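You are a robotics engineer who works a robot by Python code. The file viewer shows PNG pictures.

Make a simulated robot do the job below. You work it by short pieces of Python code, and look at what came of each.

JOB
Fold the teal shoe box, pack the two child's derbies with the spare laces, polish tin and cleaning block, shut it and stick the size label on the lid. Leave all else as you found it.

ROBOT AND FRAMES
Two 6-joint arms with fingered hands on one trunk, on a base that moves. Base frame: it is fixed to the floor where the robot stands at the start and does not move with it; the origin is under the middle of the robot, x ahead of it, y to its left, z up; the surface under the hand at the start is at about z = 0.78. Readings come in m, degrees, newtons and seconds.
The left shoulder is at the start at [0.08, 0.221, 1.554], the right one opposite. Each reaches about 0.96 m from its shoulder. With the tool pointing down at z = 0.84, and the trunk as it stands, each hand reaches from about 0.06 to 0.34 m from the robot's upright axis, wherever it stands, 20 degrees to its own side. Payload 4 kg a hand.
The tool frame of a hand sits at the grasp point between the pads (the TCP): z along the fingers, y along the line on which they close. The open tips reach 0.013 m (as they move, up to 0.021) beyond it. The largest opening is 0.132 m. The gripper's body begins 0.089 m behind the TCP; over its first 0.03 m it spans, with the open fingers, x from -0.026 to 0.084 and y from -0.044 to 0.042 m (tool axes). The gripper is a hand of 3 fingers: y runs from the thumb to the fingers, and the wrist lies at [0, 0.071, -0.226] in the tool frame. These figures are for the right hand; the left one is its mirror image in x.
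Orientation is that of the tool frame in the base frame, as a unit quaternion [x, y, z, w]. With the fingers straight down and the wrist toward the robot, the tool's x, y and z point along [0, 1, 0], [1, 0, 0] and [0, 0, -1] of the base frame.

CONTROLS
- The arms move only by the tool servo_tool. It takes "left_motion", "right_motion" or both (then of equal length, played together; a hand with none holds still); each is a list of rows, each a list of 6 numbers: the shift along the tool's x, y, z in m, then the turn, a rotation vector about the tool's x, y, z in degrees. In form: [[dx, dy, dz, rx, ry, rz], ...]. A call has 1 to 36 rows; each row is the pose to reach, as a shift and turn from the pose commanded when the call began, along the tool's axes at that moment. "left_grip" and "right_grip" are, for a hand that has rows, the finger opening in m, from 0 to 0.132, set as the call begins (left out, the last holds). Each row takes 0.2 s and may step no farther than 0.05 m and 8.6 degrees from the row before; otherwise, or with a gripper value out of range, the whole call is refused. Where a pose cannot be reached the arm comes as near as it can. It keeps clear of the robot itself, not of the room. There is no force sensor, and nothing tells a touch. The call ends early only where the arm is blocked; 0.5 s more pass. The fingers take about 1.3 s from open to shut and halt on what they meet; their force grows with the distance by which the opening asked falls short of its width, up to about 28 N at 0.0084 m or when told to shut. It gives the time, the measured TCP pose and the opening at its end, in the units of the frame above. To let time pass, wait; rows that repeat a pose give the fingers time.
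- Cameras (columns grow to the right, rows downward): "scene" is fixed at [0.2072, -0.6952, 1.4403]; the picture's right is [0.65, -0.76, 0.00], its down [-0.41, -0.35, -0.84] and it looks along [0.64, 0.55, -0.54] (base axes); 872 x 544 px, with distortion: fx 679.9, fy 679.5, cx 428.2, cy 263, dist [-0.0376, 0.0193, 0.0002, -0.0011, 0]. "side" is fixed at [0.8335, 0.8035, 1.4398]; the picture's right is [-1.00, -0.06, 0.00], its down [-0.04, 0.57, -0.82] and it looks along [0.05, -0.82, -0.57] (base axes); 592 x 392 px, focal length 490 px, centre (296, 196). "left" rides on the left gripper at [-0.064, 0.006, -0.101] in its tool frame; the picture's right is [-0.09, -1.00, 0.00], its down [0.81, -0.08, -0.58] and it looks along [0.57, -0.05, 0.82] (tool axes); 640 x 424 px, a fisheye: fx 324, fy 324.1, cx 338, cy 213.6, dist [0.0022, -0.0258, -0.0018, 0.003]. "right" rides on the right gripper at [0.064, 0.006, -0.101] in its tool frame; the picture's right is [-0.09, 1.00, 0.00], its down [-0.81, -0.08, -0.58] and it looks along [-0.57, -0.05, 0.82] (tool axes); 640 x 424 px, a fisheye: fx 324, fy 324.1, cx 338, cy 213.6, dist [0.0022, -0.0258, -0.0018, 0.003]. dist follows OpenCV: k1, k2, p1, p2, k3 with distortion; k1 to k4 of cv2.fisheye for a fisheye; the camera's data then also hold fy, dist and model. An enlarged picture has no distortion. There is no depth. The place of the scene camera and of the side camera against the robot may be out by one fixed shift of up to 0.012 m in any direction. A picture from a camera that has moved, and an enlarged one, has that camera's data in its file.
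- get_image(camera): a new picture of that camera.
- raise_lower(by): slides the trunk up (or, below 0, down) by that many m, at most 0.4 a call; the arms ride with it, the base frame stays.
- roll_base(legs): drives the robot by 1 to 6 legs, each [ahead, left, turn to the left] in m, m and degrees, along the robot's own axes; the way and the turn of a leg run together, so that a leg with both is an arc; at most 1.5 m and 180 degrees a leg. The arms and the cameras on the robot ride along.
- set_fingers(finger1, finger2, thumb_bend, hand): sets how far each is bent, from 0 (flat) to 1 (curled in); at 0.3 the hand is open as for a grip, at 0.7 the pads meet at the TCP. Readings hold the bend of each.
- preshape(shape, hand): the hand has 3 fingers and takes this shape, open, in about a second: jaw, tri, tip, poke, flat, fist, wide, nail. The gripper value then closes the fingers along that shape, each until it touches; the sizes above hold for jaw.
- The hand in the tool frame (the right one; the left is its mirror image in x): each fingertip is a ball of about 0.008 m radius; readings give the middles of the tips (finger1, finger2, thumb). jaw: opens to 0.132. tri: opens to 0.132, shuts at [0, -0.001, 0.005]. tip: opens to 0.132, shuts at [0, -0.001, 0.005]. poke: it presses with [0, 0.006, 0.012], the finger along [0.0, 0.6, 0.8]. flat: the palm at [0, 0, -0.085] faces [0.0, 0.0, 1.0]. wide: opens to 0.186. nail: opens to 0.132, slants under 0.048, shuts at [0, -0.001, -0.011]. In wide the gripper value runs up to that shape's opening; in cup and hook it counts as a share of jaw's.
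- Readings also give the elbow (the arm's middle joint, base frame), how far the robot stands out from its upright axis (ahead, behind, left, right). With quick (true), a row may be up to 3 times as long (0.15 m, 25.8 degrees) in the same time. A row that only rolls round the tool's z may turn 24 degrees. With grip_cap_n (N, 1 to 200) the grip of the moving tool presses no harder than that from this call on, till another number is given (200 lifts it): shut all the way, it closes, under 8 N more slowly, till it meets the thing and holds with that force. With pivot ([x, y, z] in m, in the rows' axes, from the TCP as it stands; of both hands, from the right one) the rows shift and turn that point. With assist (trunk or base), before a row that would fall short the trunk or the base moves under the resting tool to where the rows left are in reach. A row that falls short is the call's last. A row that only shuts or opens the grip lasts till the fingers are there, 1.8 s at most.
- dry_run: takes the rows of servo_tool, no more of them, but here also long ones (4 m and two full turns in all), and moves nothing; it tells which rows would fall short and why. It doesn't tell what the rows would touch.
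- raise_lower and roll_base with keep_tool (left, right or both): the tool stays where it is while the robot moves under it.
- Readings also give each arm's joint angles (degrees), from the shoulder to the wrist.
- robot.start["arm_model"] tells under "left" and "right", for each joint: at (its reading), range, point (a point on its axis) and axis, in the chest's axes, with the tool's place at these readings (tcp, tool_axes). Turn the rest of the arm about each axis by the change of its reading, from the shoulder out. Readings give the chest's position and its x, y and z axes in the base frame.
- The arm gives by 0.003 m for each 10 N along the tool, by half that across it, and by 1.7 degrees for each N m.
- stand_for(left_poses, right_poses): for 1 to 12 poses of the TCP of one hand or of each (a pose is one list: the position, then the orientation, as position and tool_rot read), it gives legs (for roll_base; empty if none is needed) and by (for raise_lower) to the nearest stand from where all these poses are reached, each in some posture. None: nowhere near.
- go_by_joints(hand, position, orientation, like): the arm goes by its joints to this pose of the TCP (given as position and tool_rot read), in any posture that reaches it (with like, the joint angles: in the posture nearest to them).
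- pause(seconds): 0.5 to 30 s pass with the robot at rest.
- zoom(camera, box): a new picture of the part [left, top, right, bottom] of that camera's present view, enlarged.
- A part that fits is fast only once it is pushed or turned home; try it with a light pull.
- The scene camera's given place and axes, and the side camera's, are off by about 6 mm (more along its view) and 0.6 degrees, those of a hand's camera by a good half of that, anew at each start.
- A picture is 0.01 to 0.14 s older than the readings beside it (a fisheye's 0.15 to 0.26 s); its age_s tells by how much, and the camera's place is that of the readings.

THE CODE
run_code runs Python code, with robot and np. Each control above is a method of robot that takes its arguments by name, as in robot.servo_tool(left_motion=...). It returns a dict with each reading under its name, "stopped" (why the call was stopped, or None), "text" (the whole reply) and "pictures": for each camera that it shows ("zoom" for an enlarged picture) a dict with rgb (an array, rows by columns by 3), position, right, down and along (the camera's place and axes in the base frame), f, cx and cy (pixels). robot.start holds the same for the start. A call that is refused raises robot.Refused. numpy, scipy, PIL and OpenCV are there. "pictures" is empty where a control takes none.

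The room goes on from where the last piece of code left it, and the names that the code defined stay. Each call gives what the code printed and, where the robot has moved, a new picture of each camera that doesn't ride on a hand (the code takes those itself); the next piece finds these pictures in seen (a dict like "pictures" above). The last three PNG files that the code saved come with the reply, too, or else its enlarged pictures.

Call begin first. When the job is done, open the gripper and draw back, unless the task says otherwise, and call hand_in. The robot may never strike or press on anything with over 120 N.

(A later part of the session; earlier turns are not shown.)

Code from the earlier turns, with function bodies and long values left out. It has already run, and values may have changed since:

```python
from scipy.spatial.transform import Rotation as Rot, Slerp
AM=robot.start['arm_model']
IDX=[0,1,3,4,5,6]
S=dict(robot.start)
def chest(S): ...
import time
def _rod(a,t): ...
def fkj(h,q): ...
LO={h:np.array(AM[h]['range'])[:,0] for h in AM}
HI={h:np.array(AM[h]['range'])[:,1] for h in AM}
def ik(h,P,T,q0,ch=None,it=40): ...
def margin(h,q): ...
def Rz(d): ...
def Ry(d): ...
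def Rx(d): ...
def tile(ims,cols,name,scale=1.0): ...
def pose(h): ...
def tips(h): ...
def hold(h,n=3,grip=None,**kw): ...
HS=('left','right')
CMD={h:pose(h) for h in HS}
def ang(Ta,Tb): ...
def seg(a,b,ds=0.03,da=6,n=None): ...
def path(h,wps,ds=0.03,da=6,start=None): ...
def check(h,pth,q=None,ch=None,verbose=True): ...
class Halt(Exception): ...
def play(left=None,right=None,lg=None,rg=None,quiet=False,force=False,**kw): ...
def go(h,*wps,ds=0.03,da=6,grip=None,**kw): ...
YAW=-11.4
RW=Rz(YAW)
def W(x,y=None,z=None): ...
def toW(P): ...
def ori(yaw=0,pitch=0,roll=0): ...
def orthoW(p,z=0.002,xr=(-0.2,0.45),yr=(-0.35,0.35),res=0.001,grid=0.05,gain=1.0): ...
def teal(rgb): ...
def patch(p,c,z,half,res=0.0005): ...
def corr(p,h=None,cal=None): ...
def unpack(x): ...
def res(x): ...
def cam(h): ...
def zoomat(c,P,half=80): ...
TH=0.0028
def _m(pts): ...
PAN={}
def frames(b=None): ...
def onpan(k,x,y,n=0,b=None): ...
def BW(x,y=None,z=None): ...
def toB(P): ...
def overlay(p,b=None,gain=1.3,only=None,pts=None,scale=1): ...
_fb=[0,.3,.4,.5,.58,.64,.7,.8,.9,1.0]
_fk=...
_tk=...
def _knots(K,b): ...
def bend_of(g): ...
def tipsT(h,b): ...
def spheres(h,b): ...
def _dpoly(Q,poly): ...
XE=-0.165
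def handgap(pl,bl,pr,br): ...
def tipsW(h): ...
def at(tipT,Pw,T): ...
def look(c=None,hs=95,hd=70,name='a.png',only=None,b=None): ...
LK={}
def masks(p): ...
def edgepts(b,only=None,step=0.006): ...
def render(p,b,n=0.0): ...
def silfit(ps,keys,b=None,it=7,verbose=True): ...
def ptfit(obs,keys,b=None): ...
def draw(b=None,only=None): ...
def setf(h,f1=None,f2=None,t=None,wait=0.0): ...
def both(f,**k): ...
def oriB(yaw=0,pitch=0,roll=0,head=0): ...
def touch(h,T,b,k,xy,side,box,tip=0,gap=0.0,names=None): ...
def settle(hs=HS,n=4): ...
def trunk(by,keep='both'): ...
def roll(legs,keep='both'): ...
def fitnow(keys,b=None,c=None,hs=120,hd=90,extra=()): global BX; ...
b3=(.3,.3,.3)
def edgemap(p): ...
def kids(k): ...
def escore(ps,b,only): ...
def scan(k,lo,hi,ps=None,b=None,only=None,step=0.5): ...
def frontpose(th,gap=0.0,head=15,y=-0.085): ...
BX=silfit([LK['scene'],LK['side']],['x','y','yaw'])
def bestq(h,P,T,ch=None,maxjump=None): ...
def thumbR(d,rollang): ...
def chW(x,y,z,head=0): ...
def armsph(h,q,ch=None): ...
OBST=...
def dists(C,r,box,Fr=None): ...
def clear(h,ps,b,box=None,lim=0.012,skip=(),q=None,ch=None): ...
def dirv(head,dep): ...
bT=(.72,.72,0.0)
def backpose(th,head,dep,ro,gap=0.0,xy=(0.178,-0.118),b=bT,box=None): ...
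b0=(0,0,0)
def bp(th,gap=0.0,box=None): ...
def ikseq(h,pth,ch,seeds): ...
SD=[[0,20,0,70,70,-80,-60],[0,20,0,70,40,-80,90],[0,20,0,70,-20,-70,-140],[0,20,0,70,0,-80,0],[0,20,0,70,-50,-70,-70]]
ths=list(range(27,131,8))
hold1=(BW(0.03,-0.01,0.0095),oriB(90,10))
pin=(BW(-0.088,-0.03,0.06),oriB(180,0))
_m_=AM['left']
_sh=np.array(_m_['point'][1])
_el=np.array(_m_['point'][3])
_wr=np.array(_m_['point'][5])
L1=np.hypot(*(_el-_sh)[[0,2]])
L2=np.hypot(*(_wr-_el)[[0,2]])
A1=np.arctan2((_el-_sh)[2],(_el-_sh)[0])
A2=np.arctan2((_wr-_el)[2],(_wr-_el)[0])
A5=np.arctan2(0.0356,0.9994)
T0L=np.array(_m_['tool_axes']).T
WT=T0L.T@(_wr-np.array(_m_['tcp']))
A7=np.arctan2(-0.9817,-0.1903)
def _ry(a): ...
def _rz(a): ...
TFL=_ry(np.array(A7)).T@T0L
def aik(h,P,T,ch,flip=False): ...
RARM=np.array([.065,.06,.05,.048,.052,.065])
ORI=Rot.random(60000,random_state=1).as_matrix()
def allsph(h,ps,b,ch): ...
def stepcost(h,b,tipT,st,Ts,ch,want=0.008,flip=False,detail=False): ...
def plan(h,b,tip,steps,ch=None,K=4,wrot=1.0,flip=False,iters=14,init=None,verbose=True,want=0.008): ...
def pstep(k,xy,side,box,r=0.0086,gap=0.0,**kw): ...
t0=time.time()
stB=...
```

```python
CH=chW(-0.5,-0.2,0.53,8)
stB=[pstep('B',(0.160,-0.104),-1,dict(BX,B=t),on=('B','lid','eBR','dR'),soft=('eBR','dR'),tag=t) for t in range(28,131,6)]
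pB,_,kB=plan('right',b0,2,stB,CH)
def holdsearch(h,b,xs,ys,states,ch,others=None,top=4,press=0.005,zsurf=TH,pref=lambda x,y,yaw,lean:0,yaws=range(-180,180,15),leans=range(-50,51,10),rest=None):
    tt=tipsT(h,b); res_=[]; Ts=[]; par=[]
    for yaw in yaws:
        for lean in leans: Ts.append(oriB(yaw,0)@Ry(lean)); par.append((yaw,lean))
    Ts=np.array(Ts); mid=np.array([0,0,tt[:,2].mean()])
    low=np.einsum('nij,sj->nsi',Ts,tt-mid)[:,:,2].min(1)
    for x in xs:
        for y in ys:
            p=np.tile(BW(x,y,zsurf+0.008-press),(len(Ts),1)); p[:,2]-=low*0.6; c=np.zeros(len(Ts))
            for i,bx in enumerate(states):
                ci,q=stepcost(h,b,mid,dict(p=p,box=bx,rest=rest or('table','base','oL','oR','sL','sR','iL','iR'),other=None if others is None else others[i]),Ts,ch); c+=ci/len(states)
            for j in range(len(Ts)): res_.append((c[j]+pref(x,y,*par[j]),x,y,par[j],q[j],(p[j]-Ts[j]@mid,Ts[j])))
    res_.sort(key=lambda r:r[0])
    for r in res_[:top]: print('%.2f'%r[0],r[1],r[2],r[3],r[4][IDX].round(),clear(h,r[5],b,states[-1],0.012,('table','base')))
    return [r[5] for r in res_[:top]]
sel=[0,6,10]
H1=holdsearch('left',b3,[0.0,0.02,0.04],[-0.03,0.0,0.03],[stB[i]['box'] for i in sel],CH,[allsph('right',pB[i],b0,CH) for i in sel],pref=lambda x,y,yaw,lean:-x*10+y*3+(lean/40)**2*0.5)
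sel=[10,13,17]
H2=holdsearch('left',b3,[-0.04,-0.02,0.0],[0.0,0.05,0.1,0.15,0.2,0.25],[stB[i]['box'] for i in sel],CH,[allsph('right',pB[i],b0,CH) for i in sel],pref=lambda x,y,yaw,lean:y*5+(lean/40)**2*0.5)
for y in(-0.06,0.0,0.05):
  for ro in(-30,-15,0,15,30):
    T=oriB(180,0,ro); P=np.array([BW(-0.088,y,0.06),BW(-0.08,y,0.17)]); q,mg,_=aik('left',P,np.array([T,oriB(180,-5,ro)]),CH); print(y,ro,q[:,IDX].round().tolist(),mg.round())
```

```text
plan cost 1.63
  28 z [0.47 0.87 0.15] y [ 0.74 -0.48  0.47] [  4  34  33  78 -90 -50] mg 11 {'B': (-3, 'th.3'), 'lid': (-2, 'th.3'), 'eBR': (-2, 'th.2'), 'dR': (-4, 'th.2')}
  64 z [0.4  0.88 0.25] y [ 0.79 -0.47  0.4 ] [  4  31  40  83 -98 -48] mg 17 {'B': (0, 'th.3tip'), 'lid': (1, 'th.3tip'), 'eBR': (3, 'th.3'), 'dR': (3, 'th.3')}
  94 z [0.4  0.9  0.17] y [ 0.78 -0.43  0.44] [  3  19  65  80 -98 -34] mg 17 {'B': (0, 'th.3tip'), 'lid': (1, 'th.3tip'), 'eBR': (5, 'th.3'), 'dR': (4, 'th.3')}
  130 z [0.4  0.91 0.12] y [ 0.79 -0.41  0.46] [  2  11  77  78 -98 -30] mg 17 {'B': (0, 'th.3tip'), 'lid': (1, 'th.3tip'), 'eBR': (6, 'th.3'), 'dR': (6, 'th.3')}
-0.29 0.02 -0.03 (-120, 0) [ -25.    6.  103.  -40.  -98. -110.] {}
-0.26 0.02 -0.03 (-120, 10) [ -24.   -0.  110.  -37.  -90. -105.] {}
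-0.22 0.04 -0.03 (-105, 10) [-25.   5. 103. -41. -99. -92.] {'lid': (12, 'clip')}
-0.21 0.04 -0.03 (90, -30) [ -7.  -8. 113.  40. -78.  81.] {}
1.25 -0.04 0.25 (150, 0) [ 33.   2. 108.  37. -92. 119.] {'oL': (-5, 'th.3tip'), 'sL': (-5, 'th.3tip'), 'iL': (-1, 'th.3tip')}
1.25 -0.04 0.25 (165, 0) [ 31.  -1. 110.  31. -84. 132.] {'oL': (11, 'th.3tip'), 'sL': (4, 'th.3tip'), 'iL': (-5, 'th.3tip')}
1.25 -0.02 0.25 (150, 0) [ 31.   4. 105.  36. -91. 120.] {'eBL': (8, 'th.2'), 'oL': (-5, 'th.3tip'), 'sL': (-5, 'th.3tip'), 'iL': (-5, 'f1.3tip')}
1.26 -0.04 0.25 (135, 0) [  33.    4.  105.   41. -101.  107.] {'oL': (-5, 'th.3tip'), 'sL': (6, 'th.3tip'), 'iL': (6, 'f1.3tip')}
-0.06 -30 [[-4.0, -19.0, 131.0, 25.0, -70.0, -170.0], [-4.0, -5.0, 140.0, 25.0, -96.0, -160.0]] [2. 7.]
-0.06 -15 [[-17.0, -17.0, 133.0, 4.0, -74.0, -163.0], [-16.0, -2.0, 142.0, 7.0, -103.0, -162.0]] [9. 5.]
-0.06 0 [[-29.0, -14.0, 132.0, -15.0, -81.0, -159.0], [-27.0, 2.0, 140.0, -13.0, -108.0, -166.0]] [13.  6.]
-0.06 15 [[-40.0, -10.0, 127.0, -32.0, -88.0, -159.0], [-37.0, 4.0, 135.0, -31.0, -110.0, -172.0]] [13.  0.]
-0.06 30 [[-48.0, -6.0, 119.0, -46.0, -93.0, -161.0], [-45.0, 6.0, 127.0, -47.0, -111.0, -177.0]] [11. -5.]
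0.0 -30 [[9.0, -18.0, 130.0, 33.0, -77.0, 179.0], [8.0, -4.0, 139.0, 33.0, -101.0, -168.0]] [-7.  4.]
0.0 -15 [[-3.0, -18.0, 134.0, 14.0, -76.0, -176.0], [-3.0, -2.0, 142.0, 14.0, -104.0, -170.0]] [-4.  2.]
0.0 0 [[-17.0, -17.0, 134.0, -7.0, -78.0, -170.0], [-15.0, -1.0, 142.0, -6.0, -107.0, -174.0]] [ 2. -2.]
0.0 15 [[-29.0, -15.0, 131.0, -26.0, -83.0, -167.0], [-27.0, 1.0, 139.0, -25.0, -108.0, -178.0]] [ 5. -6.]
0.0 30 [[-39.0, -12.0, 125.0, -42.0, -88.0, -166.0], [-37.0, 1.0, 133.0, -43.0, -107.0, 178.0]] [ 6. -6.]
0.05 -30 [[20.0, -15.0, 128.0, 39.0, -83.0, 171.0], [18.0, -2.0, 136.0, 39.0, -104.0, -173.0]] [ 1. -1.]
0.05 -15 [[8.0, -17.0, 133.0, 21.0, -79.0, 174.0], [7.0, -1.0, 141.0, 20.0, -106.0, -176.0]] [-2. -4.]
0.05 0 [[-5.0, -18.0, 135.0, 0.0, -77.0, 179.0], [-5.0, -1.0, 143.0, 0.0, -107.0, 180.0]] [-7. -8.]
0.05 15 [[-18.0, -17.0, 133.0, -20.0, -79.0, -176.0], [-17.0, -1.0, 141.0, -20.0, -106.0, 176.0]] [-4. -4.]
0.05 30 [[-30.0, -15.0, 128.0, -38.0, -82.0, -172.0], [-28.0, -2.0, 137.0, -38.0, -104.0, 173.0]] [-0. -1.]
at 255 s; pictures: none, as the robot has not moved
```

```python
def rollto(x,y,head,keep=None):
    "chest target in table coords"
    rx,ry,rh=S['robot x, y, heading']; tg=W(x,y,0)[:2]-Rz(YAW+head)[:2,:2]@[0.006,0]; d=Rz(-rh)[:2,:2]@(tg-np.array([rx,ry])); dh=YAW+head-rh
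    legs=[[float(d[0]),float(d[1]),0.0]]+([[0.0,0.0,float(dh)]] if abs(dh)>0.7 else []); roll(legs,keep)
def trunkto(z,keep='both'): trunk(float(z-toW(S['chest position'])[2]),keep)
go('left',(CMD['left'][0]+[0,0,0.05],None),ds=0.02)
pl=path('left',[(CMD['left'][0]+[0,0,0.10],None),(W(-0.08,0.12,0.2),ori(45,40)),(W(-0.08,0.12,0.2),ori(-30,40)),(W(-0.12,0.12,0.2),ori(-100,25)),(W(-0.2,0.12,0.2),ori(-150,10))])
pr=path('right',[(CMD['right'][0]+[0,0,0.12],None),(W(-0.15,-0.3,0.2),ori(-60,55))])
check('left',pl); check('right',pr)
play(pl,pr,lg=0.06)
rollto(-0.52,-0.2,8); trunkto(0.54)
print(toW(pose('left')[0]),toW(pose('right')[0]),S['left_joint angles'],S['right_joint angles'],S['stands out'])
```

```text
left at [0.656  0.0462 0.8408] err mm [-1.4 -1.1  0.3] deg 0.2 w 0.1321
check left n 49 margin 0@16 err 0.0721 maxstep 7 [ -22.    7.    0.  123.  -33.  -92. -140.]
check right n 14 margin 13@13 err 0.0000 maxstep 6 [  23.    1.    0.  120.   44. -102.   37.]
check left n 49 margin 0@16 err 0.0721 maxstep 7 [ -22.    7.    0.  123.  -33.  -92. -140.]
Traceback (most recent call last):
  File "code39", line 11, in <module>
    play(pl,pr,lg=0.06)
    ~~~~^^^^^^^^^^^^^^^
  File "code14", line 34, in play
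    check(h,p); raise Halt('out of reach '+h)
                ^^^^^^^^^^^^^^^^^^^^^^^^^^^^^
Halt: out of reach left
at 256 s; pictures: scene, side
```

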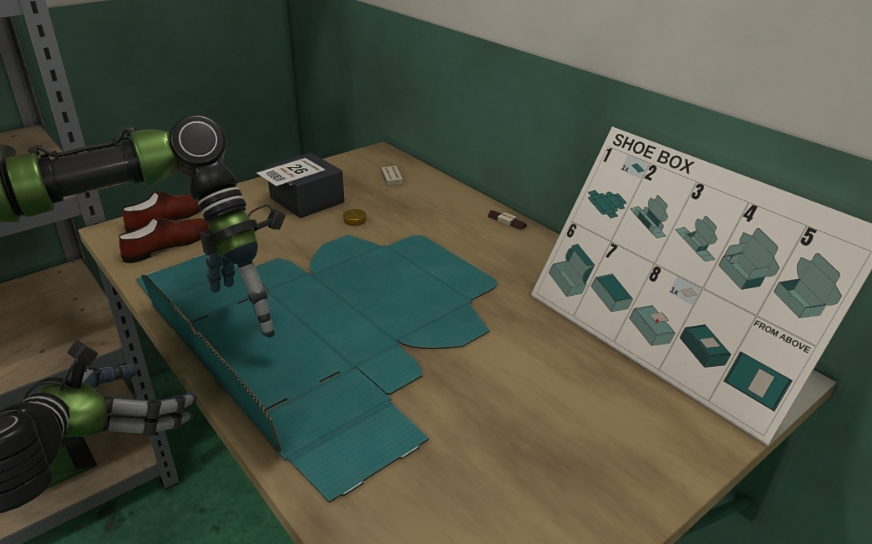

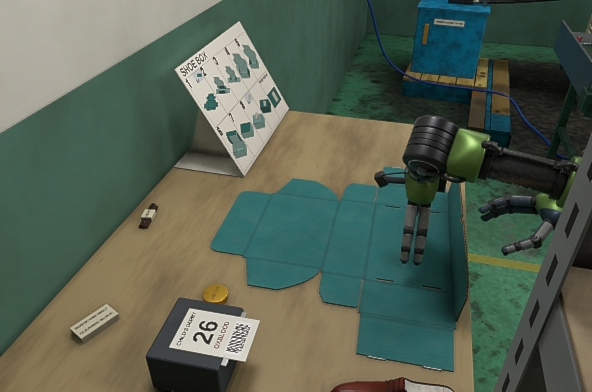

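```python
def afk(h,q,ch):
    P,T,_,_=fkj('left',q)
    if h=='right': P=P*[1,-1,1]; T=T*np.array([1,-1,1])[:,None]*np.array([-1,1,1])[None,:]
    return ch[0]+ch[1]@P,ch[1]@T
def qof(h,ps,ch=None,flip=False):
    q,mg,_=aik(h,ps[0][None],ps[1][None],ch or chest(S),flip); return q[0],mg[0]
def jpath(h,tg,ds=0.035,da=7,start=None):
    ch=chest(S); a=start or CMD[h]; out=[]
    for b in tg:
        b=(np.array(b[0],float),b[1]); qa,_=qof(h,a); qb,m=qof(h,b)
        if m<0: print('jpath target margin',m,qb.round())
        fine=[afk(h,qa+(qb-qa)*t,ch) for t in np.linspace(0,1,121)]
        s=np.r_[0,np.cumsum([max(np.linalg.norm(u[0]-v[0])/ds,ang(u[1],v[1])/da) for u,v in zip(fine[:-1],fine[1:])])]
        n=max(1,int(np.ceil(s[-1]))); ts=np.interp(np.linspace(0,s[-1],n+1),s,np.linspace(0,1,121))[1:-1]
        out+=[afk(h,qa+(qb-qa)*t,ch) for t in ts]+[b]; a=b
    return out
def bends(h):
    t=tips(h)[:,1:]*1000; g=np.linspace(0,1,101); out=[]
    for i,K in((0,_fk),(1,_fk),(2,_tk)):
        c=np.array([np.interp(g,_fb,K[:,2,j]) for j in(0,1)]).T; out.append(float(g[np.linalg.norm(c-t[i],axis=1).argmin()]))
    return tuple(out)
def sweep(h,pth,b=None,box=None,lim=0.015,other=True,skip=(),op=None):
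    b=b or bends(h); ch=chest(S); worst={}; Fr=frames(box); sp,nm=spheres(h,b); nm=nm+['arm']*6; oh='left' if h=='right' else 'right'; ob=bends(oh)
    o=allsph(oh,CMD[oh],ob,ch); mm=99
    for i,ps in enumerate(pth):
        A=allsph(h,ps,b,ch); D=dists(toW(A[:,:3]),A[:,3],box,Fr); mm=min(mm,qof(h,ps)[1])
        if op is not None: o=allsph(oh,op[min(i,len(op)-1)],ob,ch)
        if other: D['other']=(np.linalg.norm(A[:,None,:3]-o[None,:,:3],axis=2)-A[:,3][:,None]-o[:,3][None]).min(1)-0.01
        for k,d in D.items():
            if k not in skip and d.min()<lim and (k not in worst or d.min()*1000<worst[k][0]): worst[k]=(round(d.min()*1000),nm[d.argmin()],i)
    print('sweep',h,'n',len(pth),'mg %.0f'%mm,worst); return worst
def safe(h,pth,b=None,lim=0.002,skip=(),box=None,op=None):
    w=sweep(h,pth,b,box,skip=skip,op=op)
    if any(v[0]<lim*1000 for v in w.values()): raise Halt('too close')
    return pth
up1=(CMD['left'][0]+[0,0,0.09],CMD['left'][1])
pl=path('left',[up1])+jpath('left',[(W(-0.08,0.12,0.2),ori(0,55)),(W(-0.2,0.12,0.2),ori(-150,10))],start=up1)
up2=(CMD['right'][0]+[0,0,0.12],CMD['right'][1])
pr=path('right',[up2])+jpath('right',[(W(-0.15,-0.3,0.2),ori(-60,55))],start=up2)
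safe('left',pl,b3,op=pr); safe('right',pr,op=pl)
play(pl,pr,lg=0.06)
rollto(-0.52,-0.2,8); trunkto(0.54)
print(toW(pose('left')[0]),toW(pose('right')[0]),S['left_joint angles'],S['right_joint angles'],S['stands out'])
```

```text
sweep left n 42 mg 6 {}
sweep right n 12 mg 13 {}
left at [0.5277 0.1567 0.9823] err mm [ 0.  -0.5  2.3] deg 0.5 w 0.0591
right at [ 0.4914 -0.2636  0.9796] err mm [-2.3  0.8 -0.4] deg 0.4 w 0.1005
roll None [-0.5284 -0.2042  0.5858] [0.1398, -0.0955, -3.7]
trunk None [-0.5262 -0.2042  0.5406]
[-0.0281 -0.0194  0.2017] [ 0.0732 -0.429   0.202 ] [-22.5, 11.9, 0.0, 127.1, -34.9, -99.4, -144.0] [23.7, 4.2, 0.0, 126.0, 46.3, -108.0, 43.5] [0.609, 0.29, 0.314, 0.422]
at 270 s; pictures: scene, side
```

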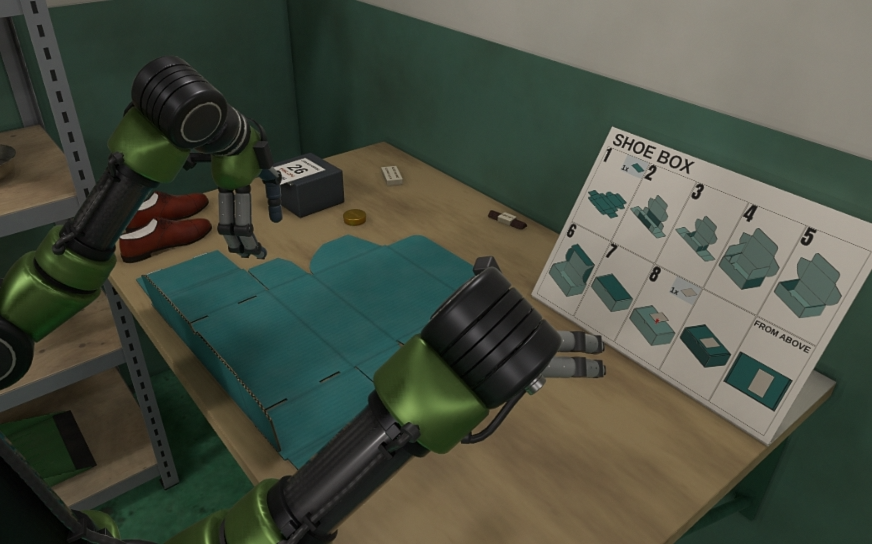

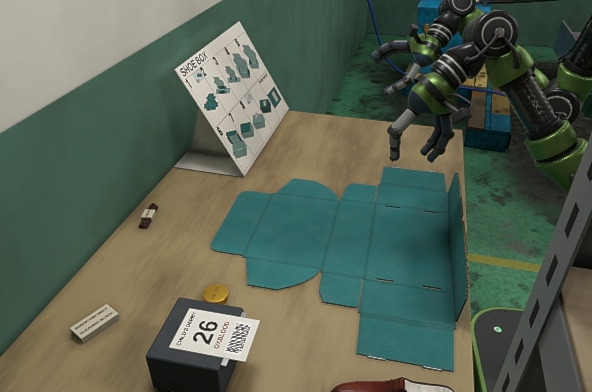

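```python
settle()
def tipsP(h): return W(tipsW(h))
a=zoomat('side',pose('left')[0],45); s=zoomat('scene',pose('left')[0],60)
tile([overlay(a,pts=tipsP('left'),only=[]),overlay(s,pts=tipsP('left'),only=[],gain=1.8,scale=0.7),overlay(cam('left')),overlay(cam('right'))],2,'a.png')
pB,_,kB=plan('right',b0,2,stB,init=kB)
sel=[0,6,10]
H1=holdsearch('left',b3,[0.01,0.025,0.04],[-0.04,-0.02,0.0],[stB[i]['box'] for i in sel],chest(S),[allsph('right',pB[i],b0,chest(S)) for i in sel],pref=lambda x,y,yaw,lean:-x*10+y*3+(lean/40)**2*0.5,yaws=range(-180,-60,10))
sel=[10,13,17]
H2=holdsearch('left',b3,[-0.04,-0.02,0.0],[0.1,0.15,0.2,0.22,0.25],[stB[i]['box'] for i in sel],chest(S),[allsph('right',pB[i],b0,chest(S)) for i in sel],pref=lambda x,y,yaw,lean:y*5+(lean/40)**2*0.5,yaws=range(-180,-40,10))
```

```text
settle {'left': [1.0, 0.3, 0.8], 'right': [-0.8, -0.4, -1.0]}
plan cost 2.89
  28 z [0.6  0.8  0.06] y [ 0.72 -0.57  0.39] [  3  34  34  80 -83 -41] mg 12 {'B': (-4, 'th.2'), 'lid': (-2, 'th.3'), 'eBR': (-5, 'th.2'), 'dR': (-4, 'th.2')}
  64 z [0.52 0.85 0.09] y [ 0.81 -0.52  0.27] [  3  33  38  82 -92 -35] mg 16 {'B': (0, 'th.3tip'), 'lid': (1, 'th.3'), 'eBR': (2, 'th.3'), 'dR': (2, 'th.3')}
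  94 z [0.5  0.86 0.12] y [ 0.82 -0.51  0.26] [  3  24  53  85 -95 -30] mg 20 {'B': (0, 'th.3tip'), 'lid': (1, 'th.3tip'), 'eBR': (4, 'th.3'), 'dR': (4, 'th.3')}
  130 z [0.49 0.86 0.12] y [ 0.82 -0.5   0.28] [  3  16  64  84 -95 -28] mg 20 {'B': (0, 'th.3tip'), 'lid': (1, 'th.3tip'), 'eBR': (4, 'th.3'), 'dR': (5, 'th.3')}
-0.35 0.04 -0.04 (-110, 10) [-24.   8.  98. -40. -94. -95.] {'B': (7, 'th.3tip'), 'oR': (7, 'f2.3tip')}
-0.34 0.025 -0.04 (-120, 10) [ -23.    4.  103.  -37.  -88. -104.] {'B': (10, 'th.3tip'), 'oR': (11, 'f2.3tip')}
-0.34 0.025 -0.04 (-110, 10) [-24.   6. 101. -40. -95. -95.] {'oR': (7, 'f2.3tip')}
-0.32 0.025 -0.04 (-100, 10) [ -25.    8.   99.  -42. -101.  -87.] {'oR': (6, 'f2.3tip')}
1.28 0.0 0.25 (-130, 10) [  22.    3.  104.   -8.  -67. -153.] {'oL': (-6, 'f1.3tip'), 'sL': (3, 'f1.3tip'), 'iL': (1, 'th.3tip')}
1.38 -0.02 0.25 (-110, 20) [  23.   -4.  110.  -15.  -65. -130.] {'shoes': (8, 'th.3tip'), 'eFL': (10, 'f1.1'), 'oL': (-7, 'f1.3tip')}
1.38 0.0 0.25 (-120, 20) [  24.   -1.  107.   -6.  -63. -142.] {'oL': (-7, 'f1.3tip'), 'sL': (10, 'f1.3'), 'iL': (8, 'th.3tip')}
1.38 0.0 0.22 (-130, 30) [  28.   -4.  108.   13.  -57. -155.] {'eFL': (11, 'f1.1'), 'oL': (-8, 'f1.3tip'), 'iL': (-1, 'th.3tip')}
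at 274 s; pictures: scene, side, a.png
```

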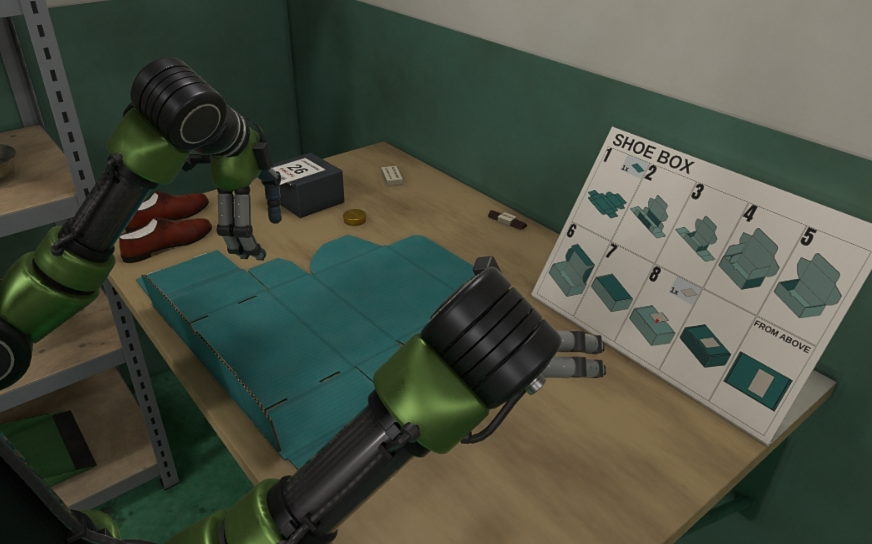

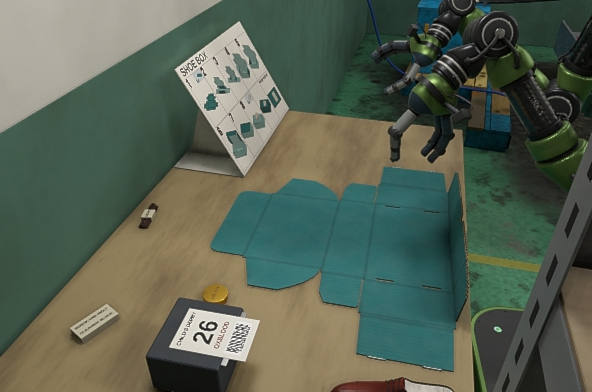

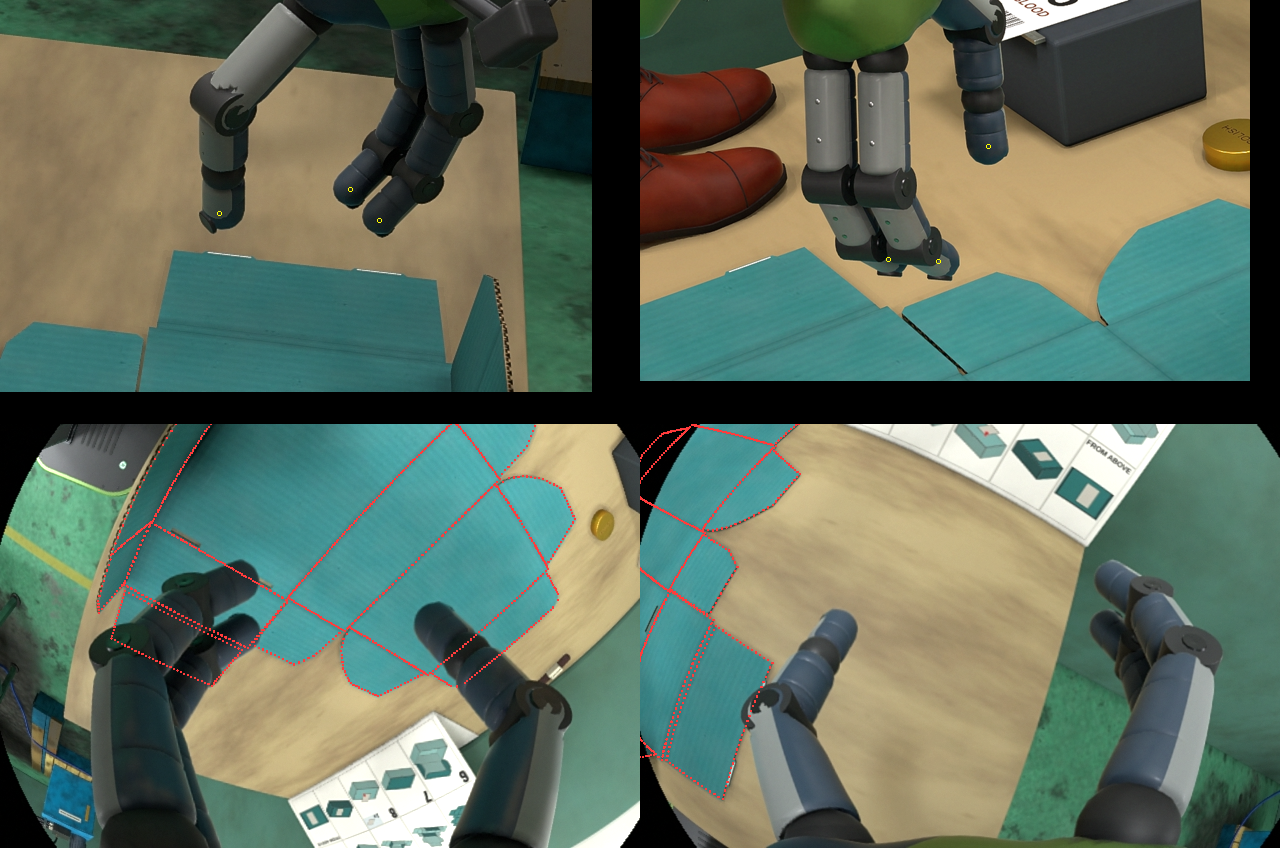

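```python
def shift(ps,d): return (ps[0]+RW@Rz(BX['yaw'])@np.array(d,float),ps[1])
setf('right',0,0,0,wait=1)
w0=shift(pB[0],[-0.02,-0.135,0.005]); w1=shift(w0,[-0.03,0,0.08])
pr=jpath('right',[w1]); pr+=path('right',[w0],start=w1); safe('right',pr); sweep('right',path('right',[shift(pB[0],[0,-0.11,0]),pB[0]],start=w0),skip=list(PAN))
c=onpan('F',-0.082-0.062,-0.06); T=oriB(180,0)@np.eye(3); T=oriB(180,-4,-8)
pin=(W(c)-T@[0,0,0.005],T); pin0=shift(pin,[-0.005,0,0.06])
pl=jpath('left',[pin0]); pl+=path('left',[pin],start=pin0,ds=0.015); safe('left',pl,(.52,.52,.52))
play(pl,pr,lg=0.06)
look(BW(0.03,-0.05,0.05),110,80)
```

```text
sweep right n 12 mg 8 {}
sweep right n 6 mg 7 {'table': (13, 'clip', 1)}
sweep left n 11 mg 8 {}
left at [ 0.552  -0.0363  0.8479] err mm [-0.2  0.1 -0.2] deg 0.5 w 0.0591
right at [ 0.8198 -0.3118  0.8571] err mm [ 0.4 -2.3  1.4] deg 0.4 w 0.1929
at 280 s; pictures: scene, side, a.png, b.png
```

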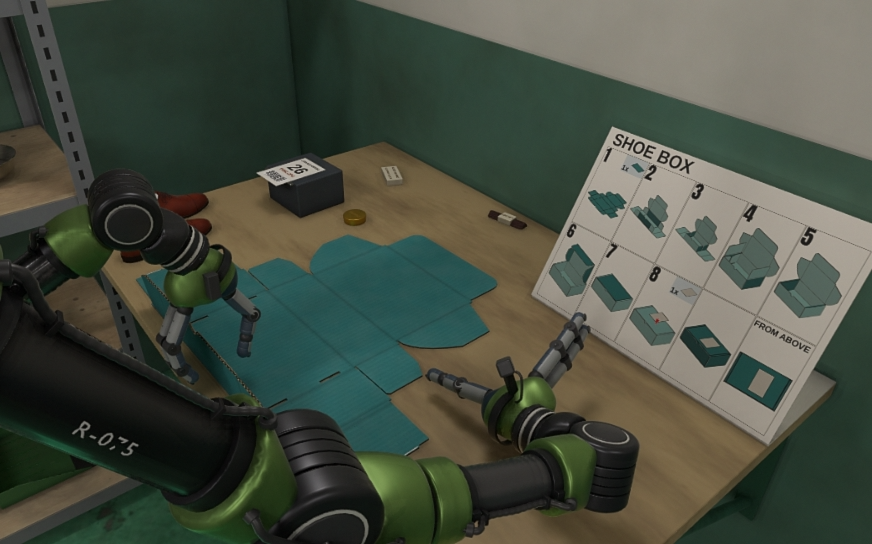

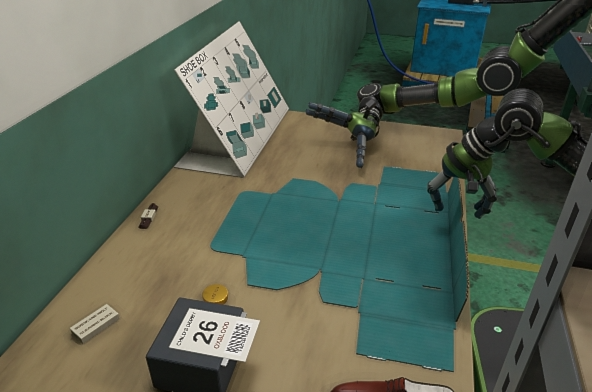

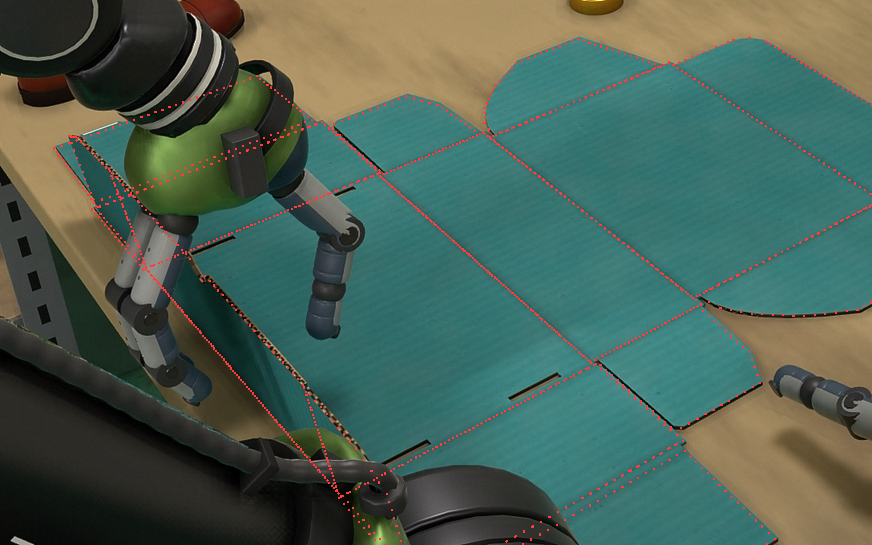

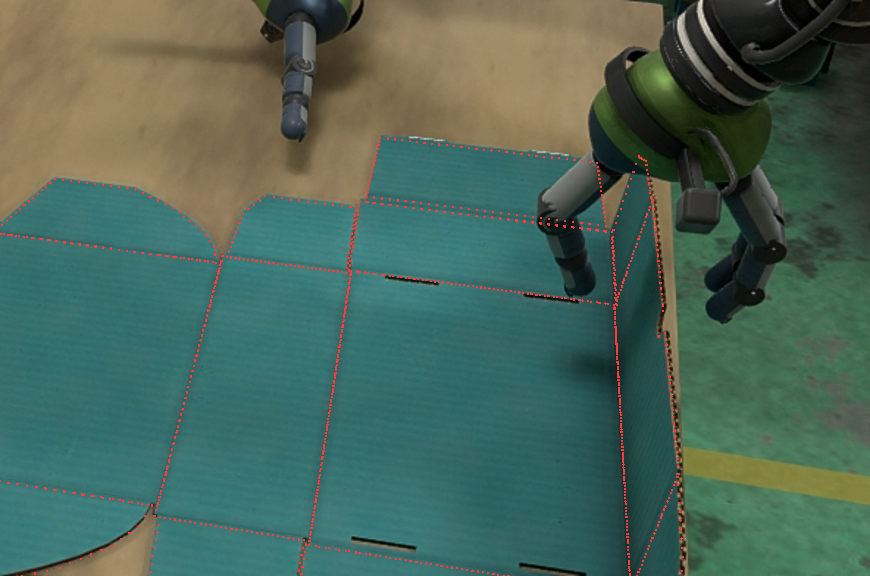

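```python
hold('left',2,0.0,grip_cap_n=10); print(S['left_width'],tips('left'))
def lifted(a):
    q=toB(pin[0])-[0.402,0,0]; q=Ry(a)@q+[0.402,0,0]; return (BW(q),oriB(180,-4-a*0.2,-8))
pl=path('left',[lifted(a) for a in np.arange(1,13.1,1)]); check('left',pl)
play(pl)
b=dict(BX,pitch=14,z=0.085,x=BX['x']+0.01,B=3,lid=3)
look(BW(0.1,-0.05,0.06),130,95); b=silfit([LK['scene'],LK['side']],['x','y','yaw','pitch','z','B','lid'],b); draw(b); overlay(cam('right'),b).save('c.png'); bL=b
print(onpan('B',0.165,-0.125,0,b),onpan('eBR',0.147,-0.203,0,b))
```

```text
0.0001 [[-0.0119  0.0051  0.0052]
 [ 0.0117  0.0065  0.0048]
 [-0.0002 -0.01    0.0029]]
check left n 13 margin 7@12 err 0.0002 maxstep 2 [ -18.    6.    0.  133.   -0. -105. -165.]
left at [ 0.5808 -0.0416  0.9553] err mm [ 1.1 -0.8 -1.1] deg 0.4 w 0.0001
fit {'x': -0.0385, 'y': -0.0051, 'yaw': 3.7687, 'pitch': 15.4375, 'z': 0.0935, 'B': 2.75, 'lid': 1.0} cost 10405
[ 0.1294 -0.1193  0.0548] [ 0.117  -0.1983  0.0588]
at 286 s; pictures: scene, side, a.png, b.png, c.png
```

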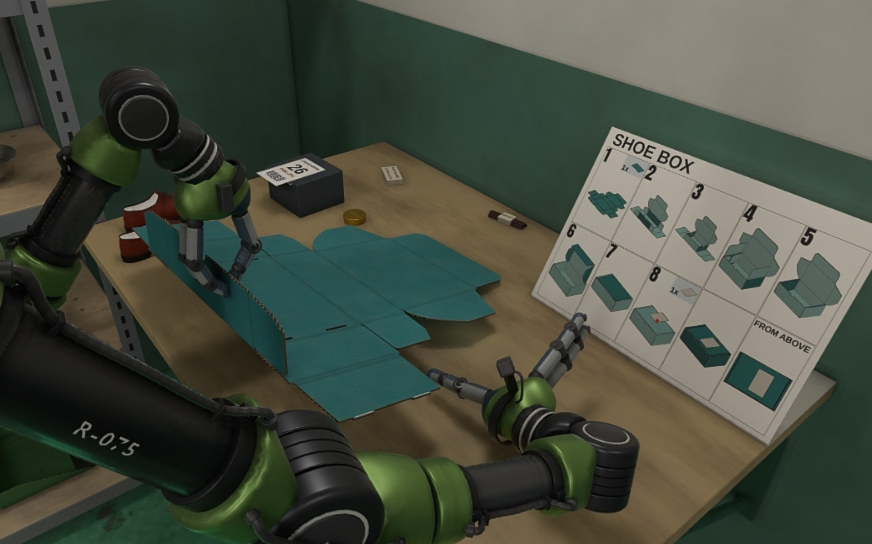

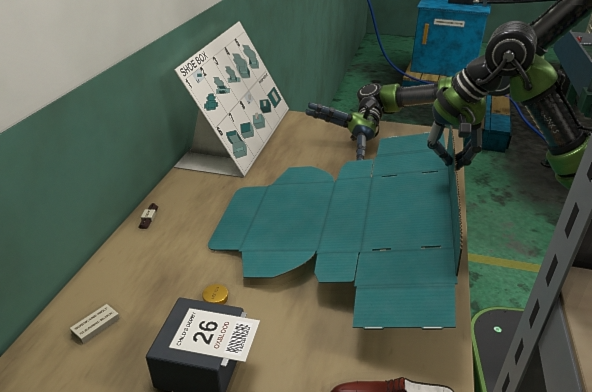

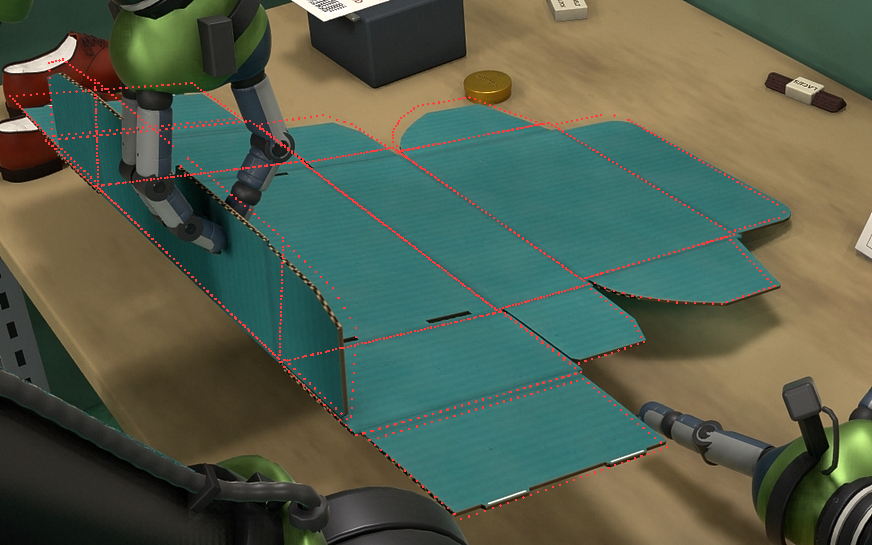

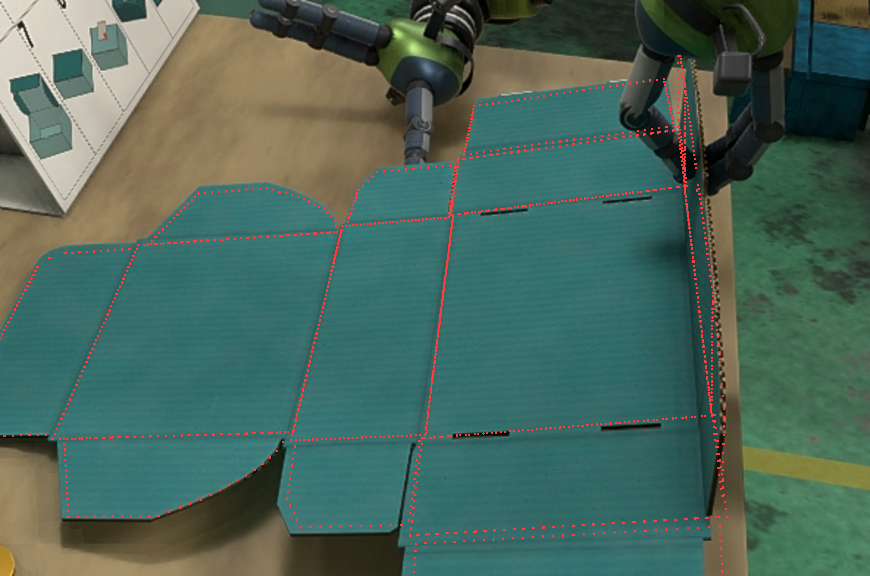

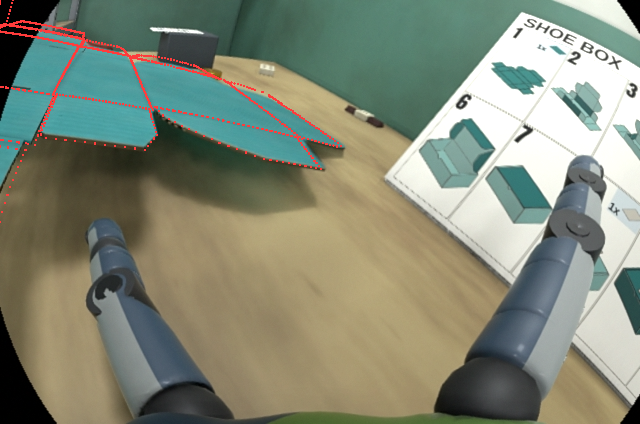

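```python
go('right',shift(pB[0],[-0.005,-0.07,0]),pB[0],ds=0.015)
play(path('left',[lifted(a) for a in np.arange(12,-0.1,-1)]))
look(BW(0.1,-0.05,0.06),130,95); overlay(LK['scene'],gain=1.6,only=[]).save('c.png')
hold('left',4,0.05)
go('left',shift(pin,[0,0,0.09]),ds=0.015)
look(BW(0.1,-0.05,0.06),130,95); b=silfit([LK['scene'],LK['side']],['x','y','yaw','pitch','z','B','lid'],dict(BX,pitch=-8,z=0.012)); draw(b)
```

```text
right at [ 0.8622 -0.1796  0.8508] err mm [ 1.6 -0.2  0.1] deg 0.3 w 0.1929
left at [ 0.5535 -0.0361  0.8482] err mm [1.3 0.3 0.1] deg 0.1 w 0.0
left at [ 0.5531 -0.0359  0.9372] err mm [ 0.9  0.5 -0.9] deg 0.1 w 0.0499
fit {'x': -0.0305, 'y': -0.0243, 'yaw': 7.5187, 'pitch': -0.4375, 'z': 0.0222, 'B': -7.75, 'lid': 8.25} cost 20951
at 296 s; pictures: scene, side, c.png, a.png, b.png
```

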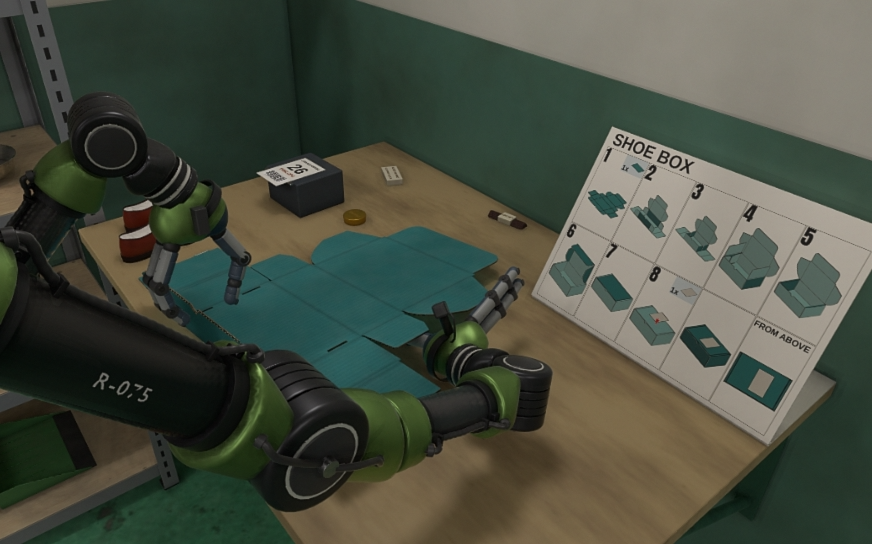

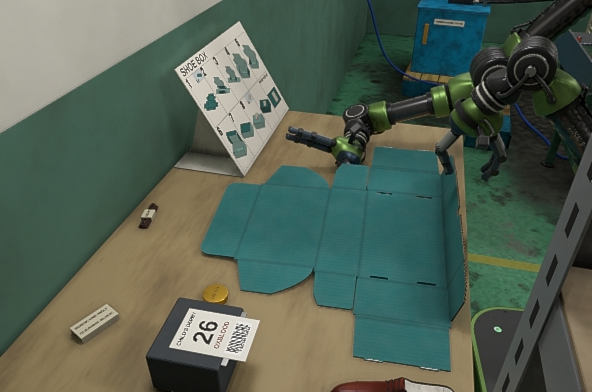

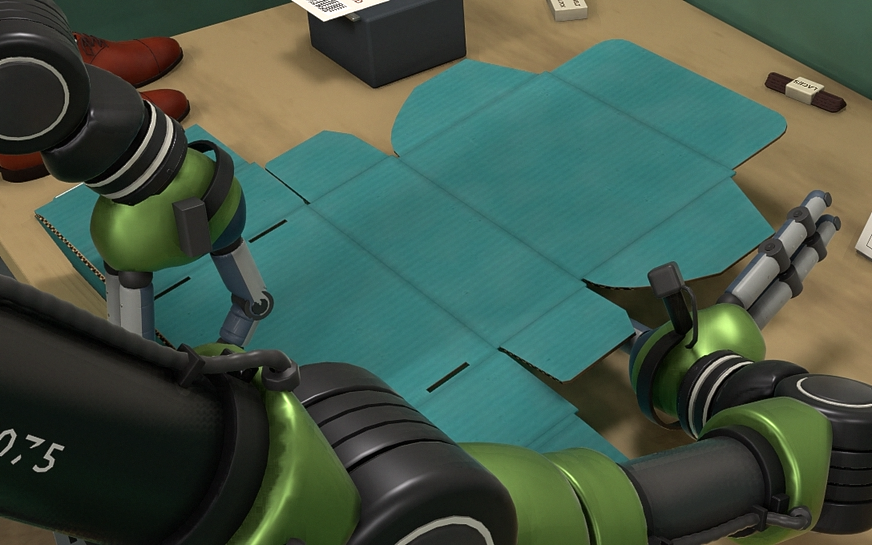

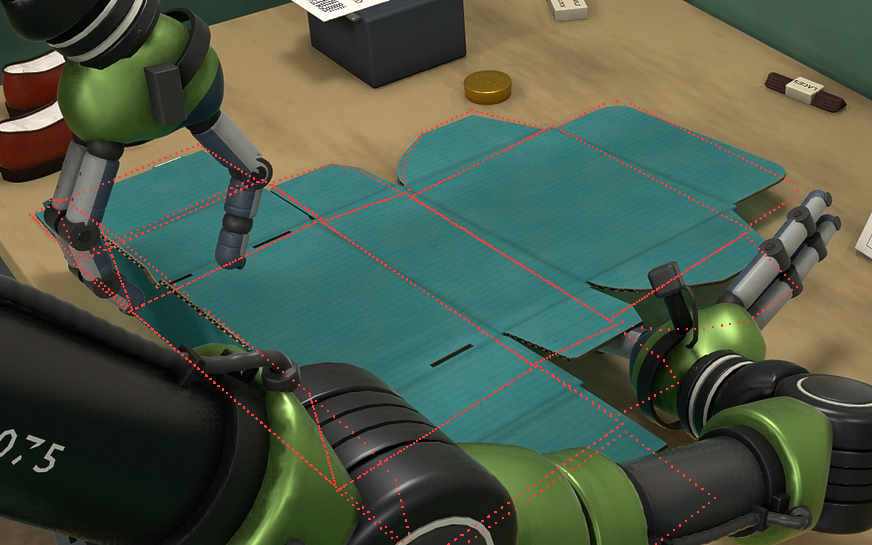

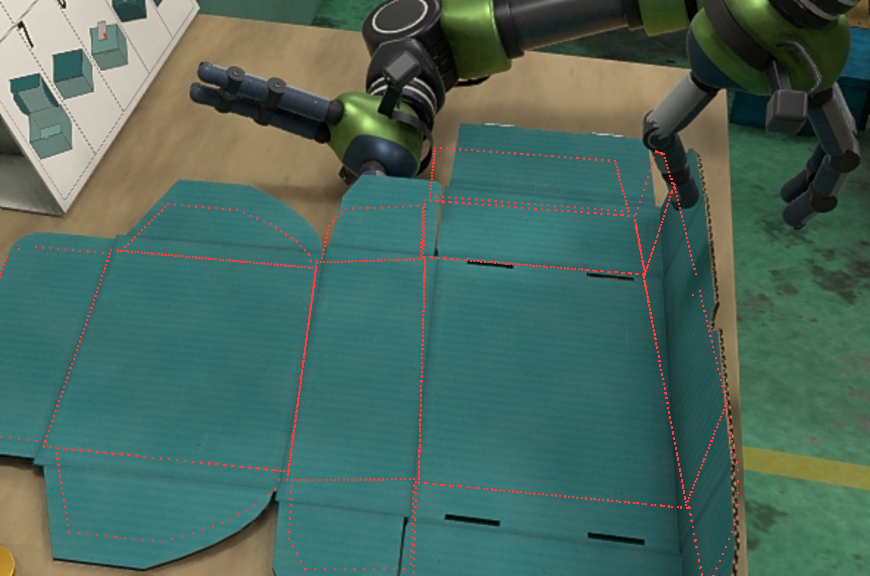

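```python
def frames(b=None):
    b=b or BX; Fr={'base':(Rz(b['yaw'])@Ry(b.get('pitch',0))@Rx(b.get('roll',0)),np.array([b['x'],b['y'],TH/2+b.get('z',0)]))}
    for k,(par,hp,od,_) in PAN.items():
        if par is None: continue
        a=np.array([od[1],-od[0],0.]); Rl=_rod(a,np.radians(b[k])); p=np.array([hp[0],hp[1],0]); R,t=Fr[par]
        Fr[k]=(R@Rl,t+R@(p-Rl@p))
    return Fr
s_,d_=LK['scene'],LK['side']; k_=1/1.47
b=ptfit([(s_,(452,355),'base',(44,-121.5)),(s_,(272,239),'base',(44,121.5)),(s_,(313,218),'base',(84,126)),(s_,(404,185),'B',(166,121)),(s_,(590,284),'B',(166,-121)),
 (d_,(490*k_,264*k_),'base',(44,-121.5)),(d_,(610*k_,276*k_),'base',(-44,-121.5)),(d_,(473*k_,520*k_),'base',(44,121.5)),(d_,(616*k_,539*k_),'base',(-44,121.5)),(d_,(275*k_,493*k_),'B',(166,121))],['x','y','yaw','pitch','roll','z','B'],dict(BX,pitch=-4,roll=-5,z=0.02))
draw(b); print(tipsW('right')[2], (tipsW('right')[2]-frames(b)['B'][1])@frames(b)['B'][0])
```

```text
{'x': -0.0357, 'y': 0.0018, 'yaw': 4.6073, 'pitch': -0.8433, 'roll': -6.9659, 'z': 0.0266, 'B': -1.9666} res px [ 0.2 -0.2  1.5  0.3  1.1  0.1 -2.1  0.4 -1.9 -0.1 -0.6 -0.3  0.5  1.  -1.4 -1.4  0.3 -0.7  0.4  0.3]
[ 0.1007 -0.1003  0.0247] [ 0.1283 -0.1113 -0.0172]
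at 296 s; pictures: a.png, b.png
```

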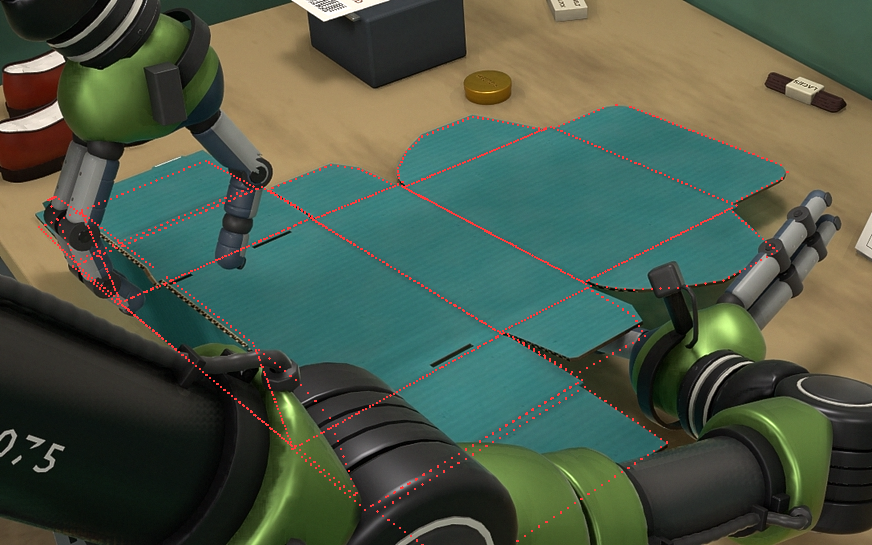

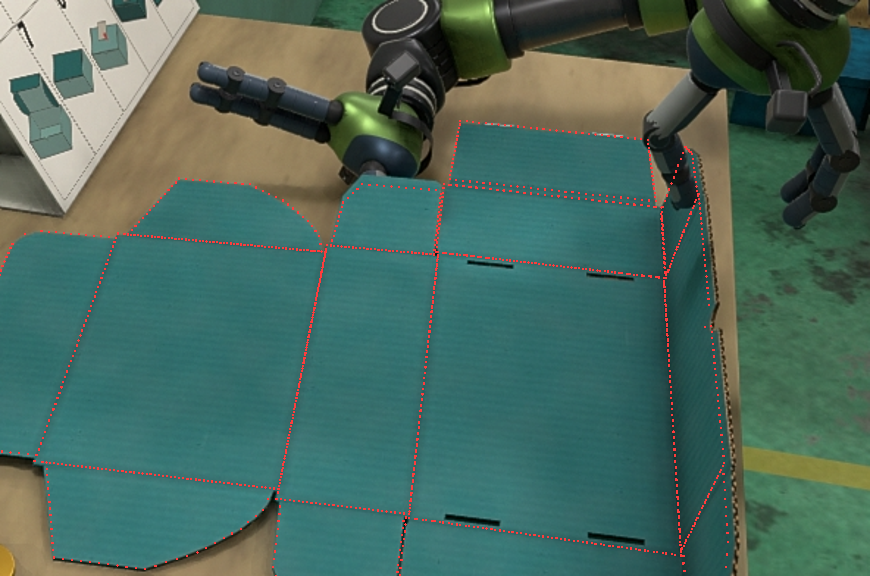

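```python
bT_=b; BX.update(x=-0.037,y=0.002,yaw=4.6)
def mkB(): return [pstep('B',(0.158,-0.104),-1,dict(BX,B=t),on=('B','lid','eBR','dR'),soft=('eBR','dR'),tag=t) for t in range(28,131,6)]
stB=mkB(); pB,_,kB=plan('right',b0,2,stB,init=kB)
sel=[0,6,9]
H1=holdsearch('left',b3,[0.015,0.025,0.035],[-0.04],[stB[i]['box'] for i in sel],chest(S),[allsph('right',pB[i],b0,chest(S)) for i in sel],pref=lambda x,y,yaw,lean:-x*10+(lean/40)**2*0.5+((yaw+95)/40)**2*0.3,yaws=range(-130,-60,5),leans=range(-20,21,5))
h1=H1[0]; h1u=shift(h1,[0,0,0.06]); h1uu=shift(h1,[0,0,0.13])
pl=jpath('left',[h1uu]); pl+=path('left',[h1u],start=h1uu); safe('left',pl,b3,box=bT_)
play(pl,lg=0.132)
go('left',shift(h1,[0,0,0.022]),ds=0.008)
play(path('left',[h1],ds=0.004),seg(CMD['right'],pB[0],n=6))
fitnow(['x','y','yaw','B','lid'],dict(BX,B=28),BW(0.1,-0.05,0.06),130,95)
```

```text
plan cost 4.51
  28 z [ 0.69  0.73 -0.03] y [ 0.69 -0.64  0.34] [  1  35  34  79 -79 -34] mg 12 {'B': (-5, 'th.2'), 'lid': (-1, 'th.3'), 'eBR': (-9, 'th.2'), 'dR': (0, 'th.2')}
  64 z [0.56 0.83 0.  ] y [ 0.79 -0.54  0.29] [  2  36  35  79 -90 -32] mg 13 {'B': (0, 'th.3tip'), 'lid': (1, 'th.3'), 'eBR': (0, 'th.3'), 'dR': (2, 'th.2')}
  94 z [ 0.5   0.86 -0.02] y [ 0.82 -0.47  0.31] [  1  29  52  77 -95 -24] mg 20 {'B': (0, 'th.3tip'), 'lid': (2, 'th.3tip'), 'eBR': (4, 'th.3'), 'dR': (4, 'th.3')}
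  130 z [0.48 0.88 0.  ] y [ 0.84 -0.46  0.3 ] [  1  21  61  78 -97 -23] mg 18 {'B': (0, 'th.3tip'), 'lid': (2, 'th.3tip'), 'eBR': (5, 'th.3'), 'dR': (7, 'th.3')}
-0.32 0.035 -0.04 (-105, 5) [ -23.   14.   91.  -41. -101.  -93.] {'oR': (6, 'f2.3tip')}
-0.31 0.035 -0.04 (-100, 10) [ -24.   12.   93.  -42. -101.  -86.] {'oR': (6, 'f2.3tip')}
-0.30 0.035 -0.04 (-110, 5) [-23.  13.  92. -40. -98. -97.] {'oR': (7, 'f2.3tip')}
-0.30 0.035 -0.04 (-105, 10) [-23.  11.  95. -41. -98. -90.] {'oR': (7, 'f2.3tip')}
jpath target margin -0.4743378996102905 [ -23.   20.   -0.  105.  -46. -115. -107.]
sweep left n 15 mg -0 {'F': (12, 'f1.3tip', 6), 'base': (14, 'f1.3tip', 14)}
check left n 15 margin 0@11 err 0.0034 maxstep 5 [ -23.   16.    0.   98.  -43. -108.  -99.]
Traceback (most recent call last):
  File "code46", line 9, in <module>
    play(pl,lg=0.132)
    ~~~~^^^^^^^^^^^^^
  File "code14", line 34, in play
    check(h,p); raise Halt('out of reach '+h)
                ^^^^^^^^^^^^^^^^^^^^^^^^^^^^^
Halt: out of reach left
at 296 s; pictures: none, as the robot has not moved
```

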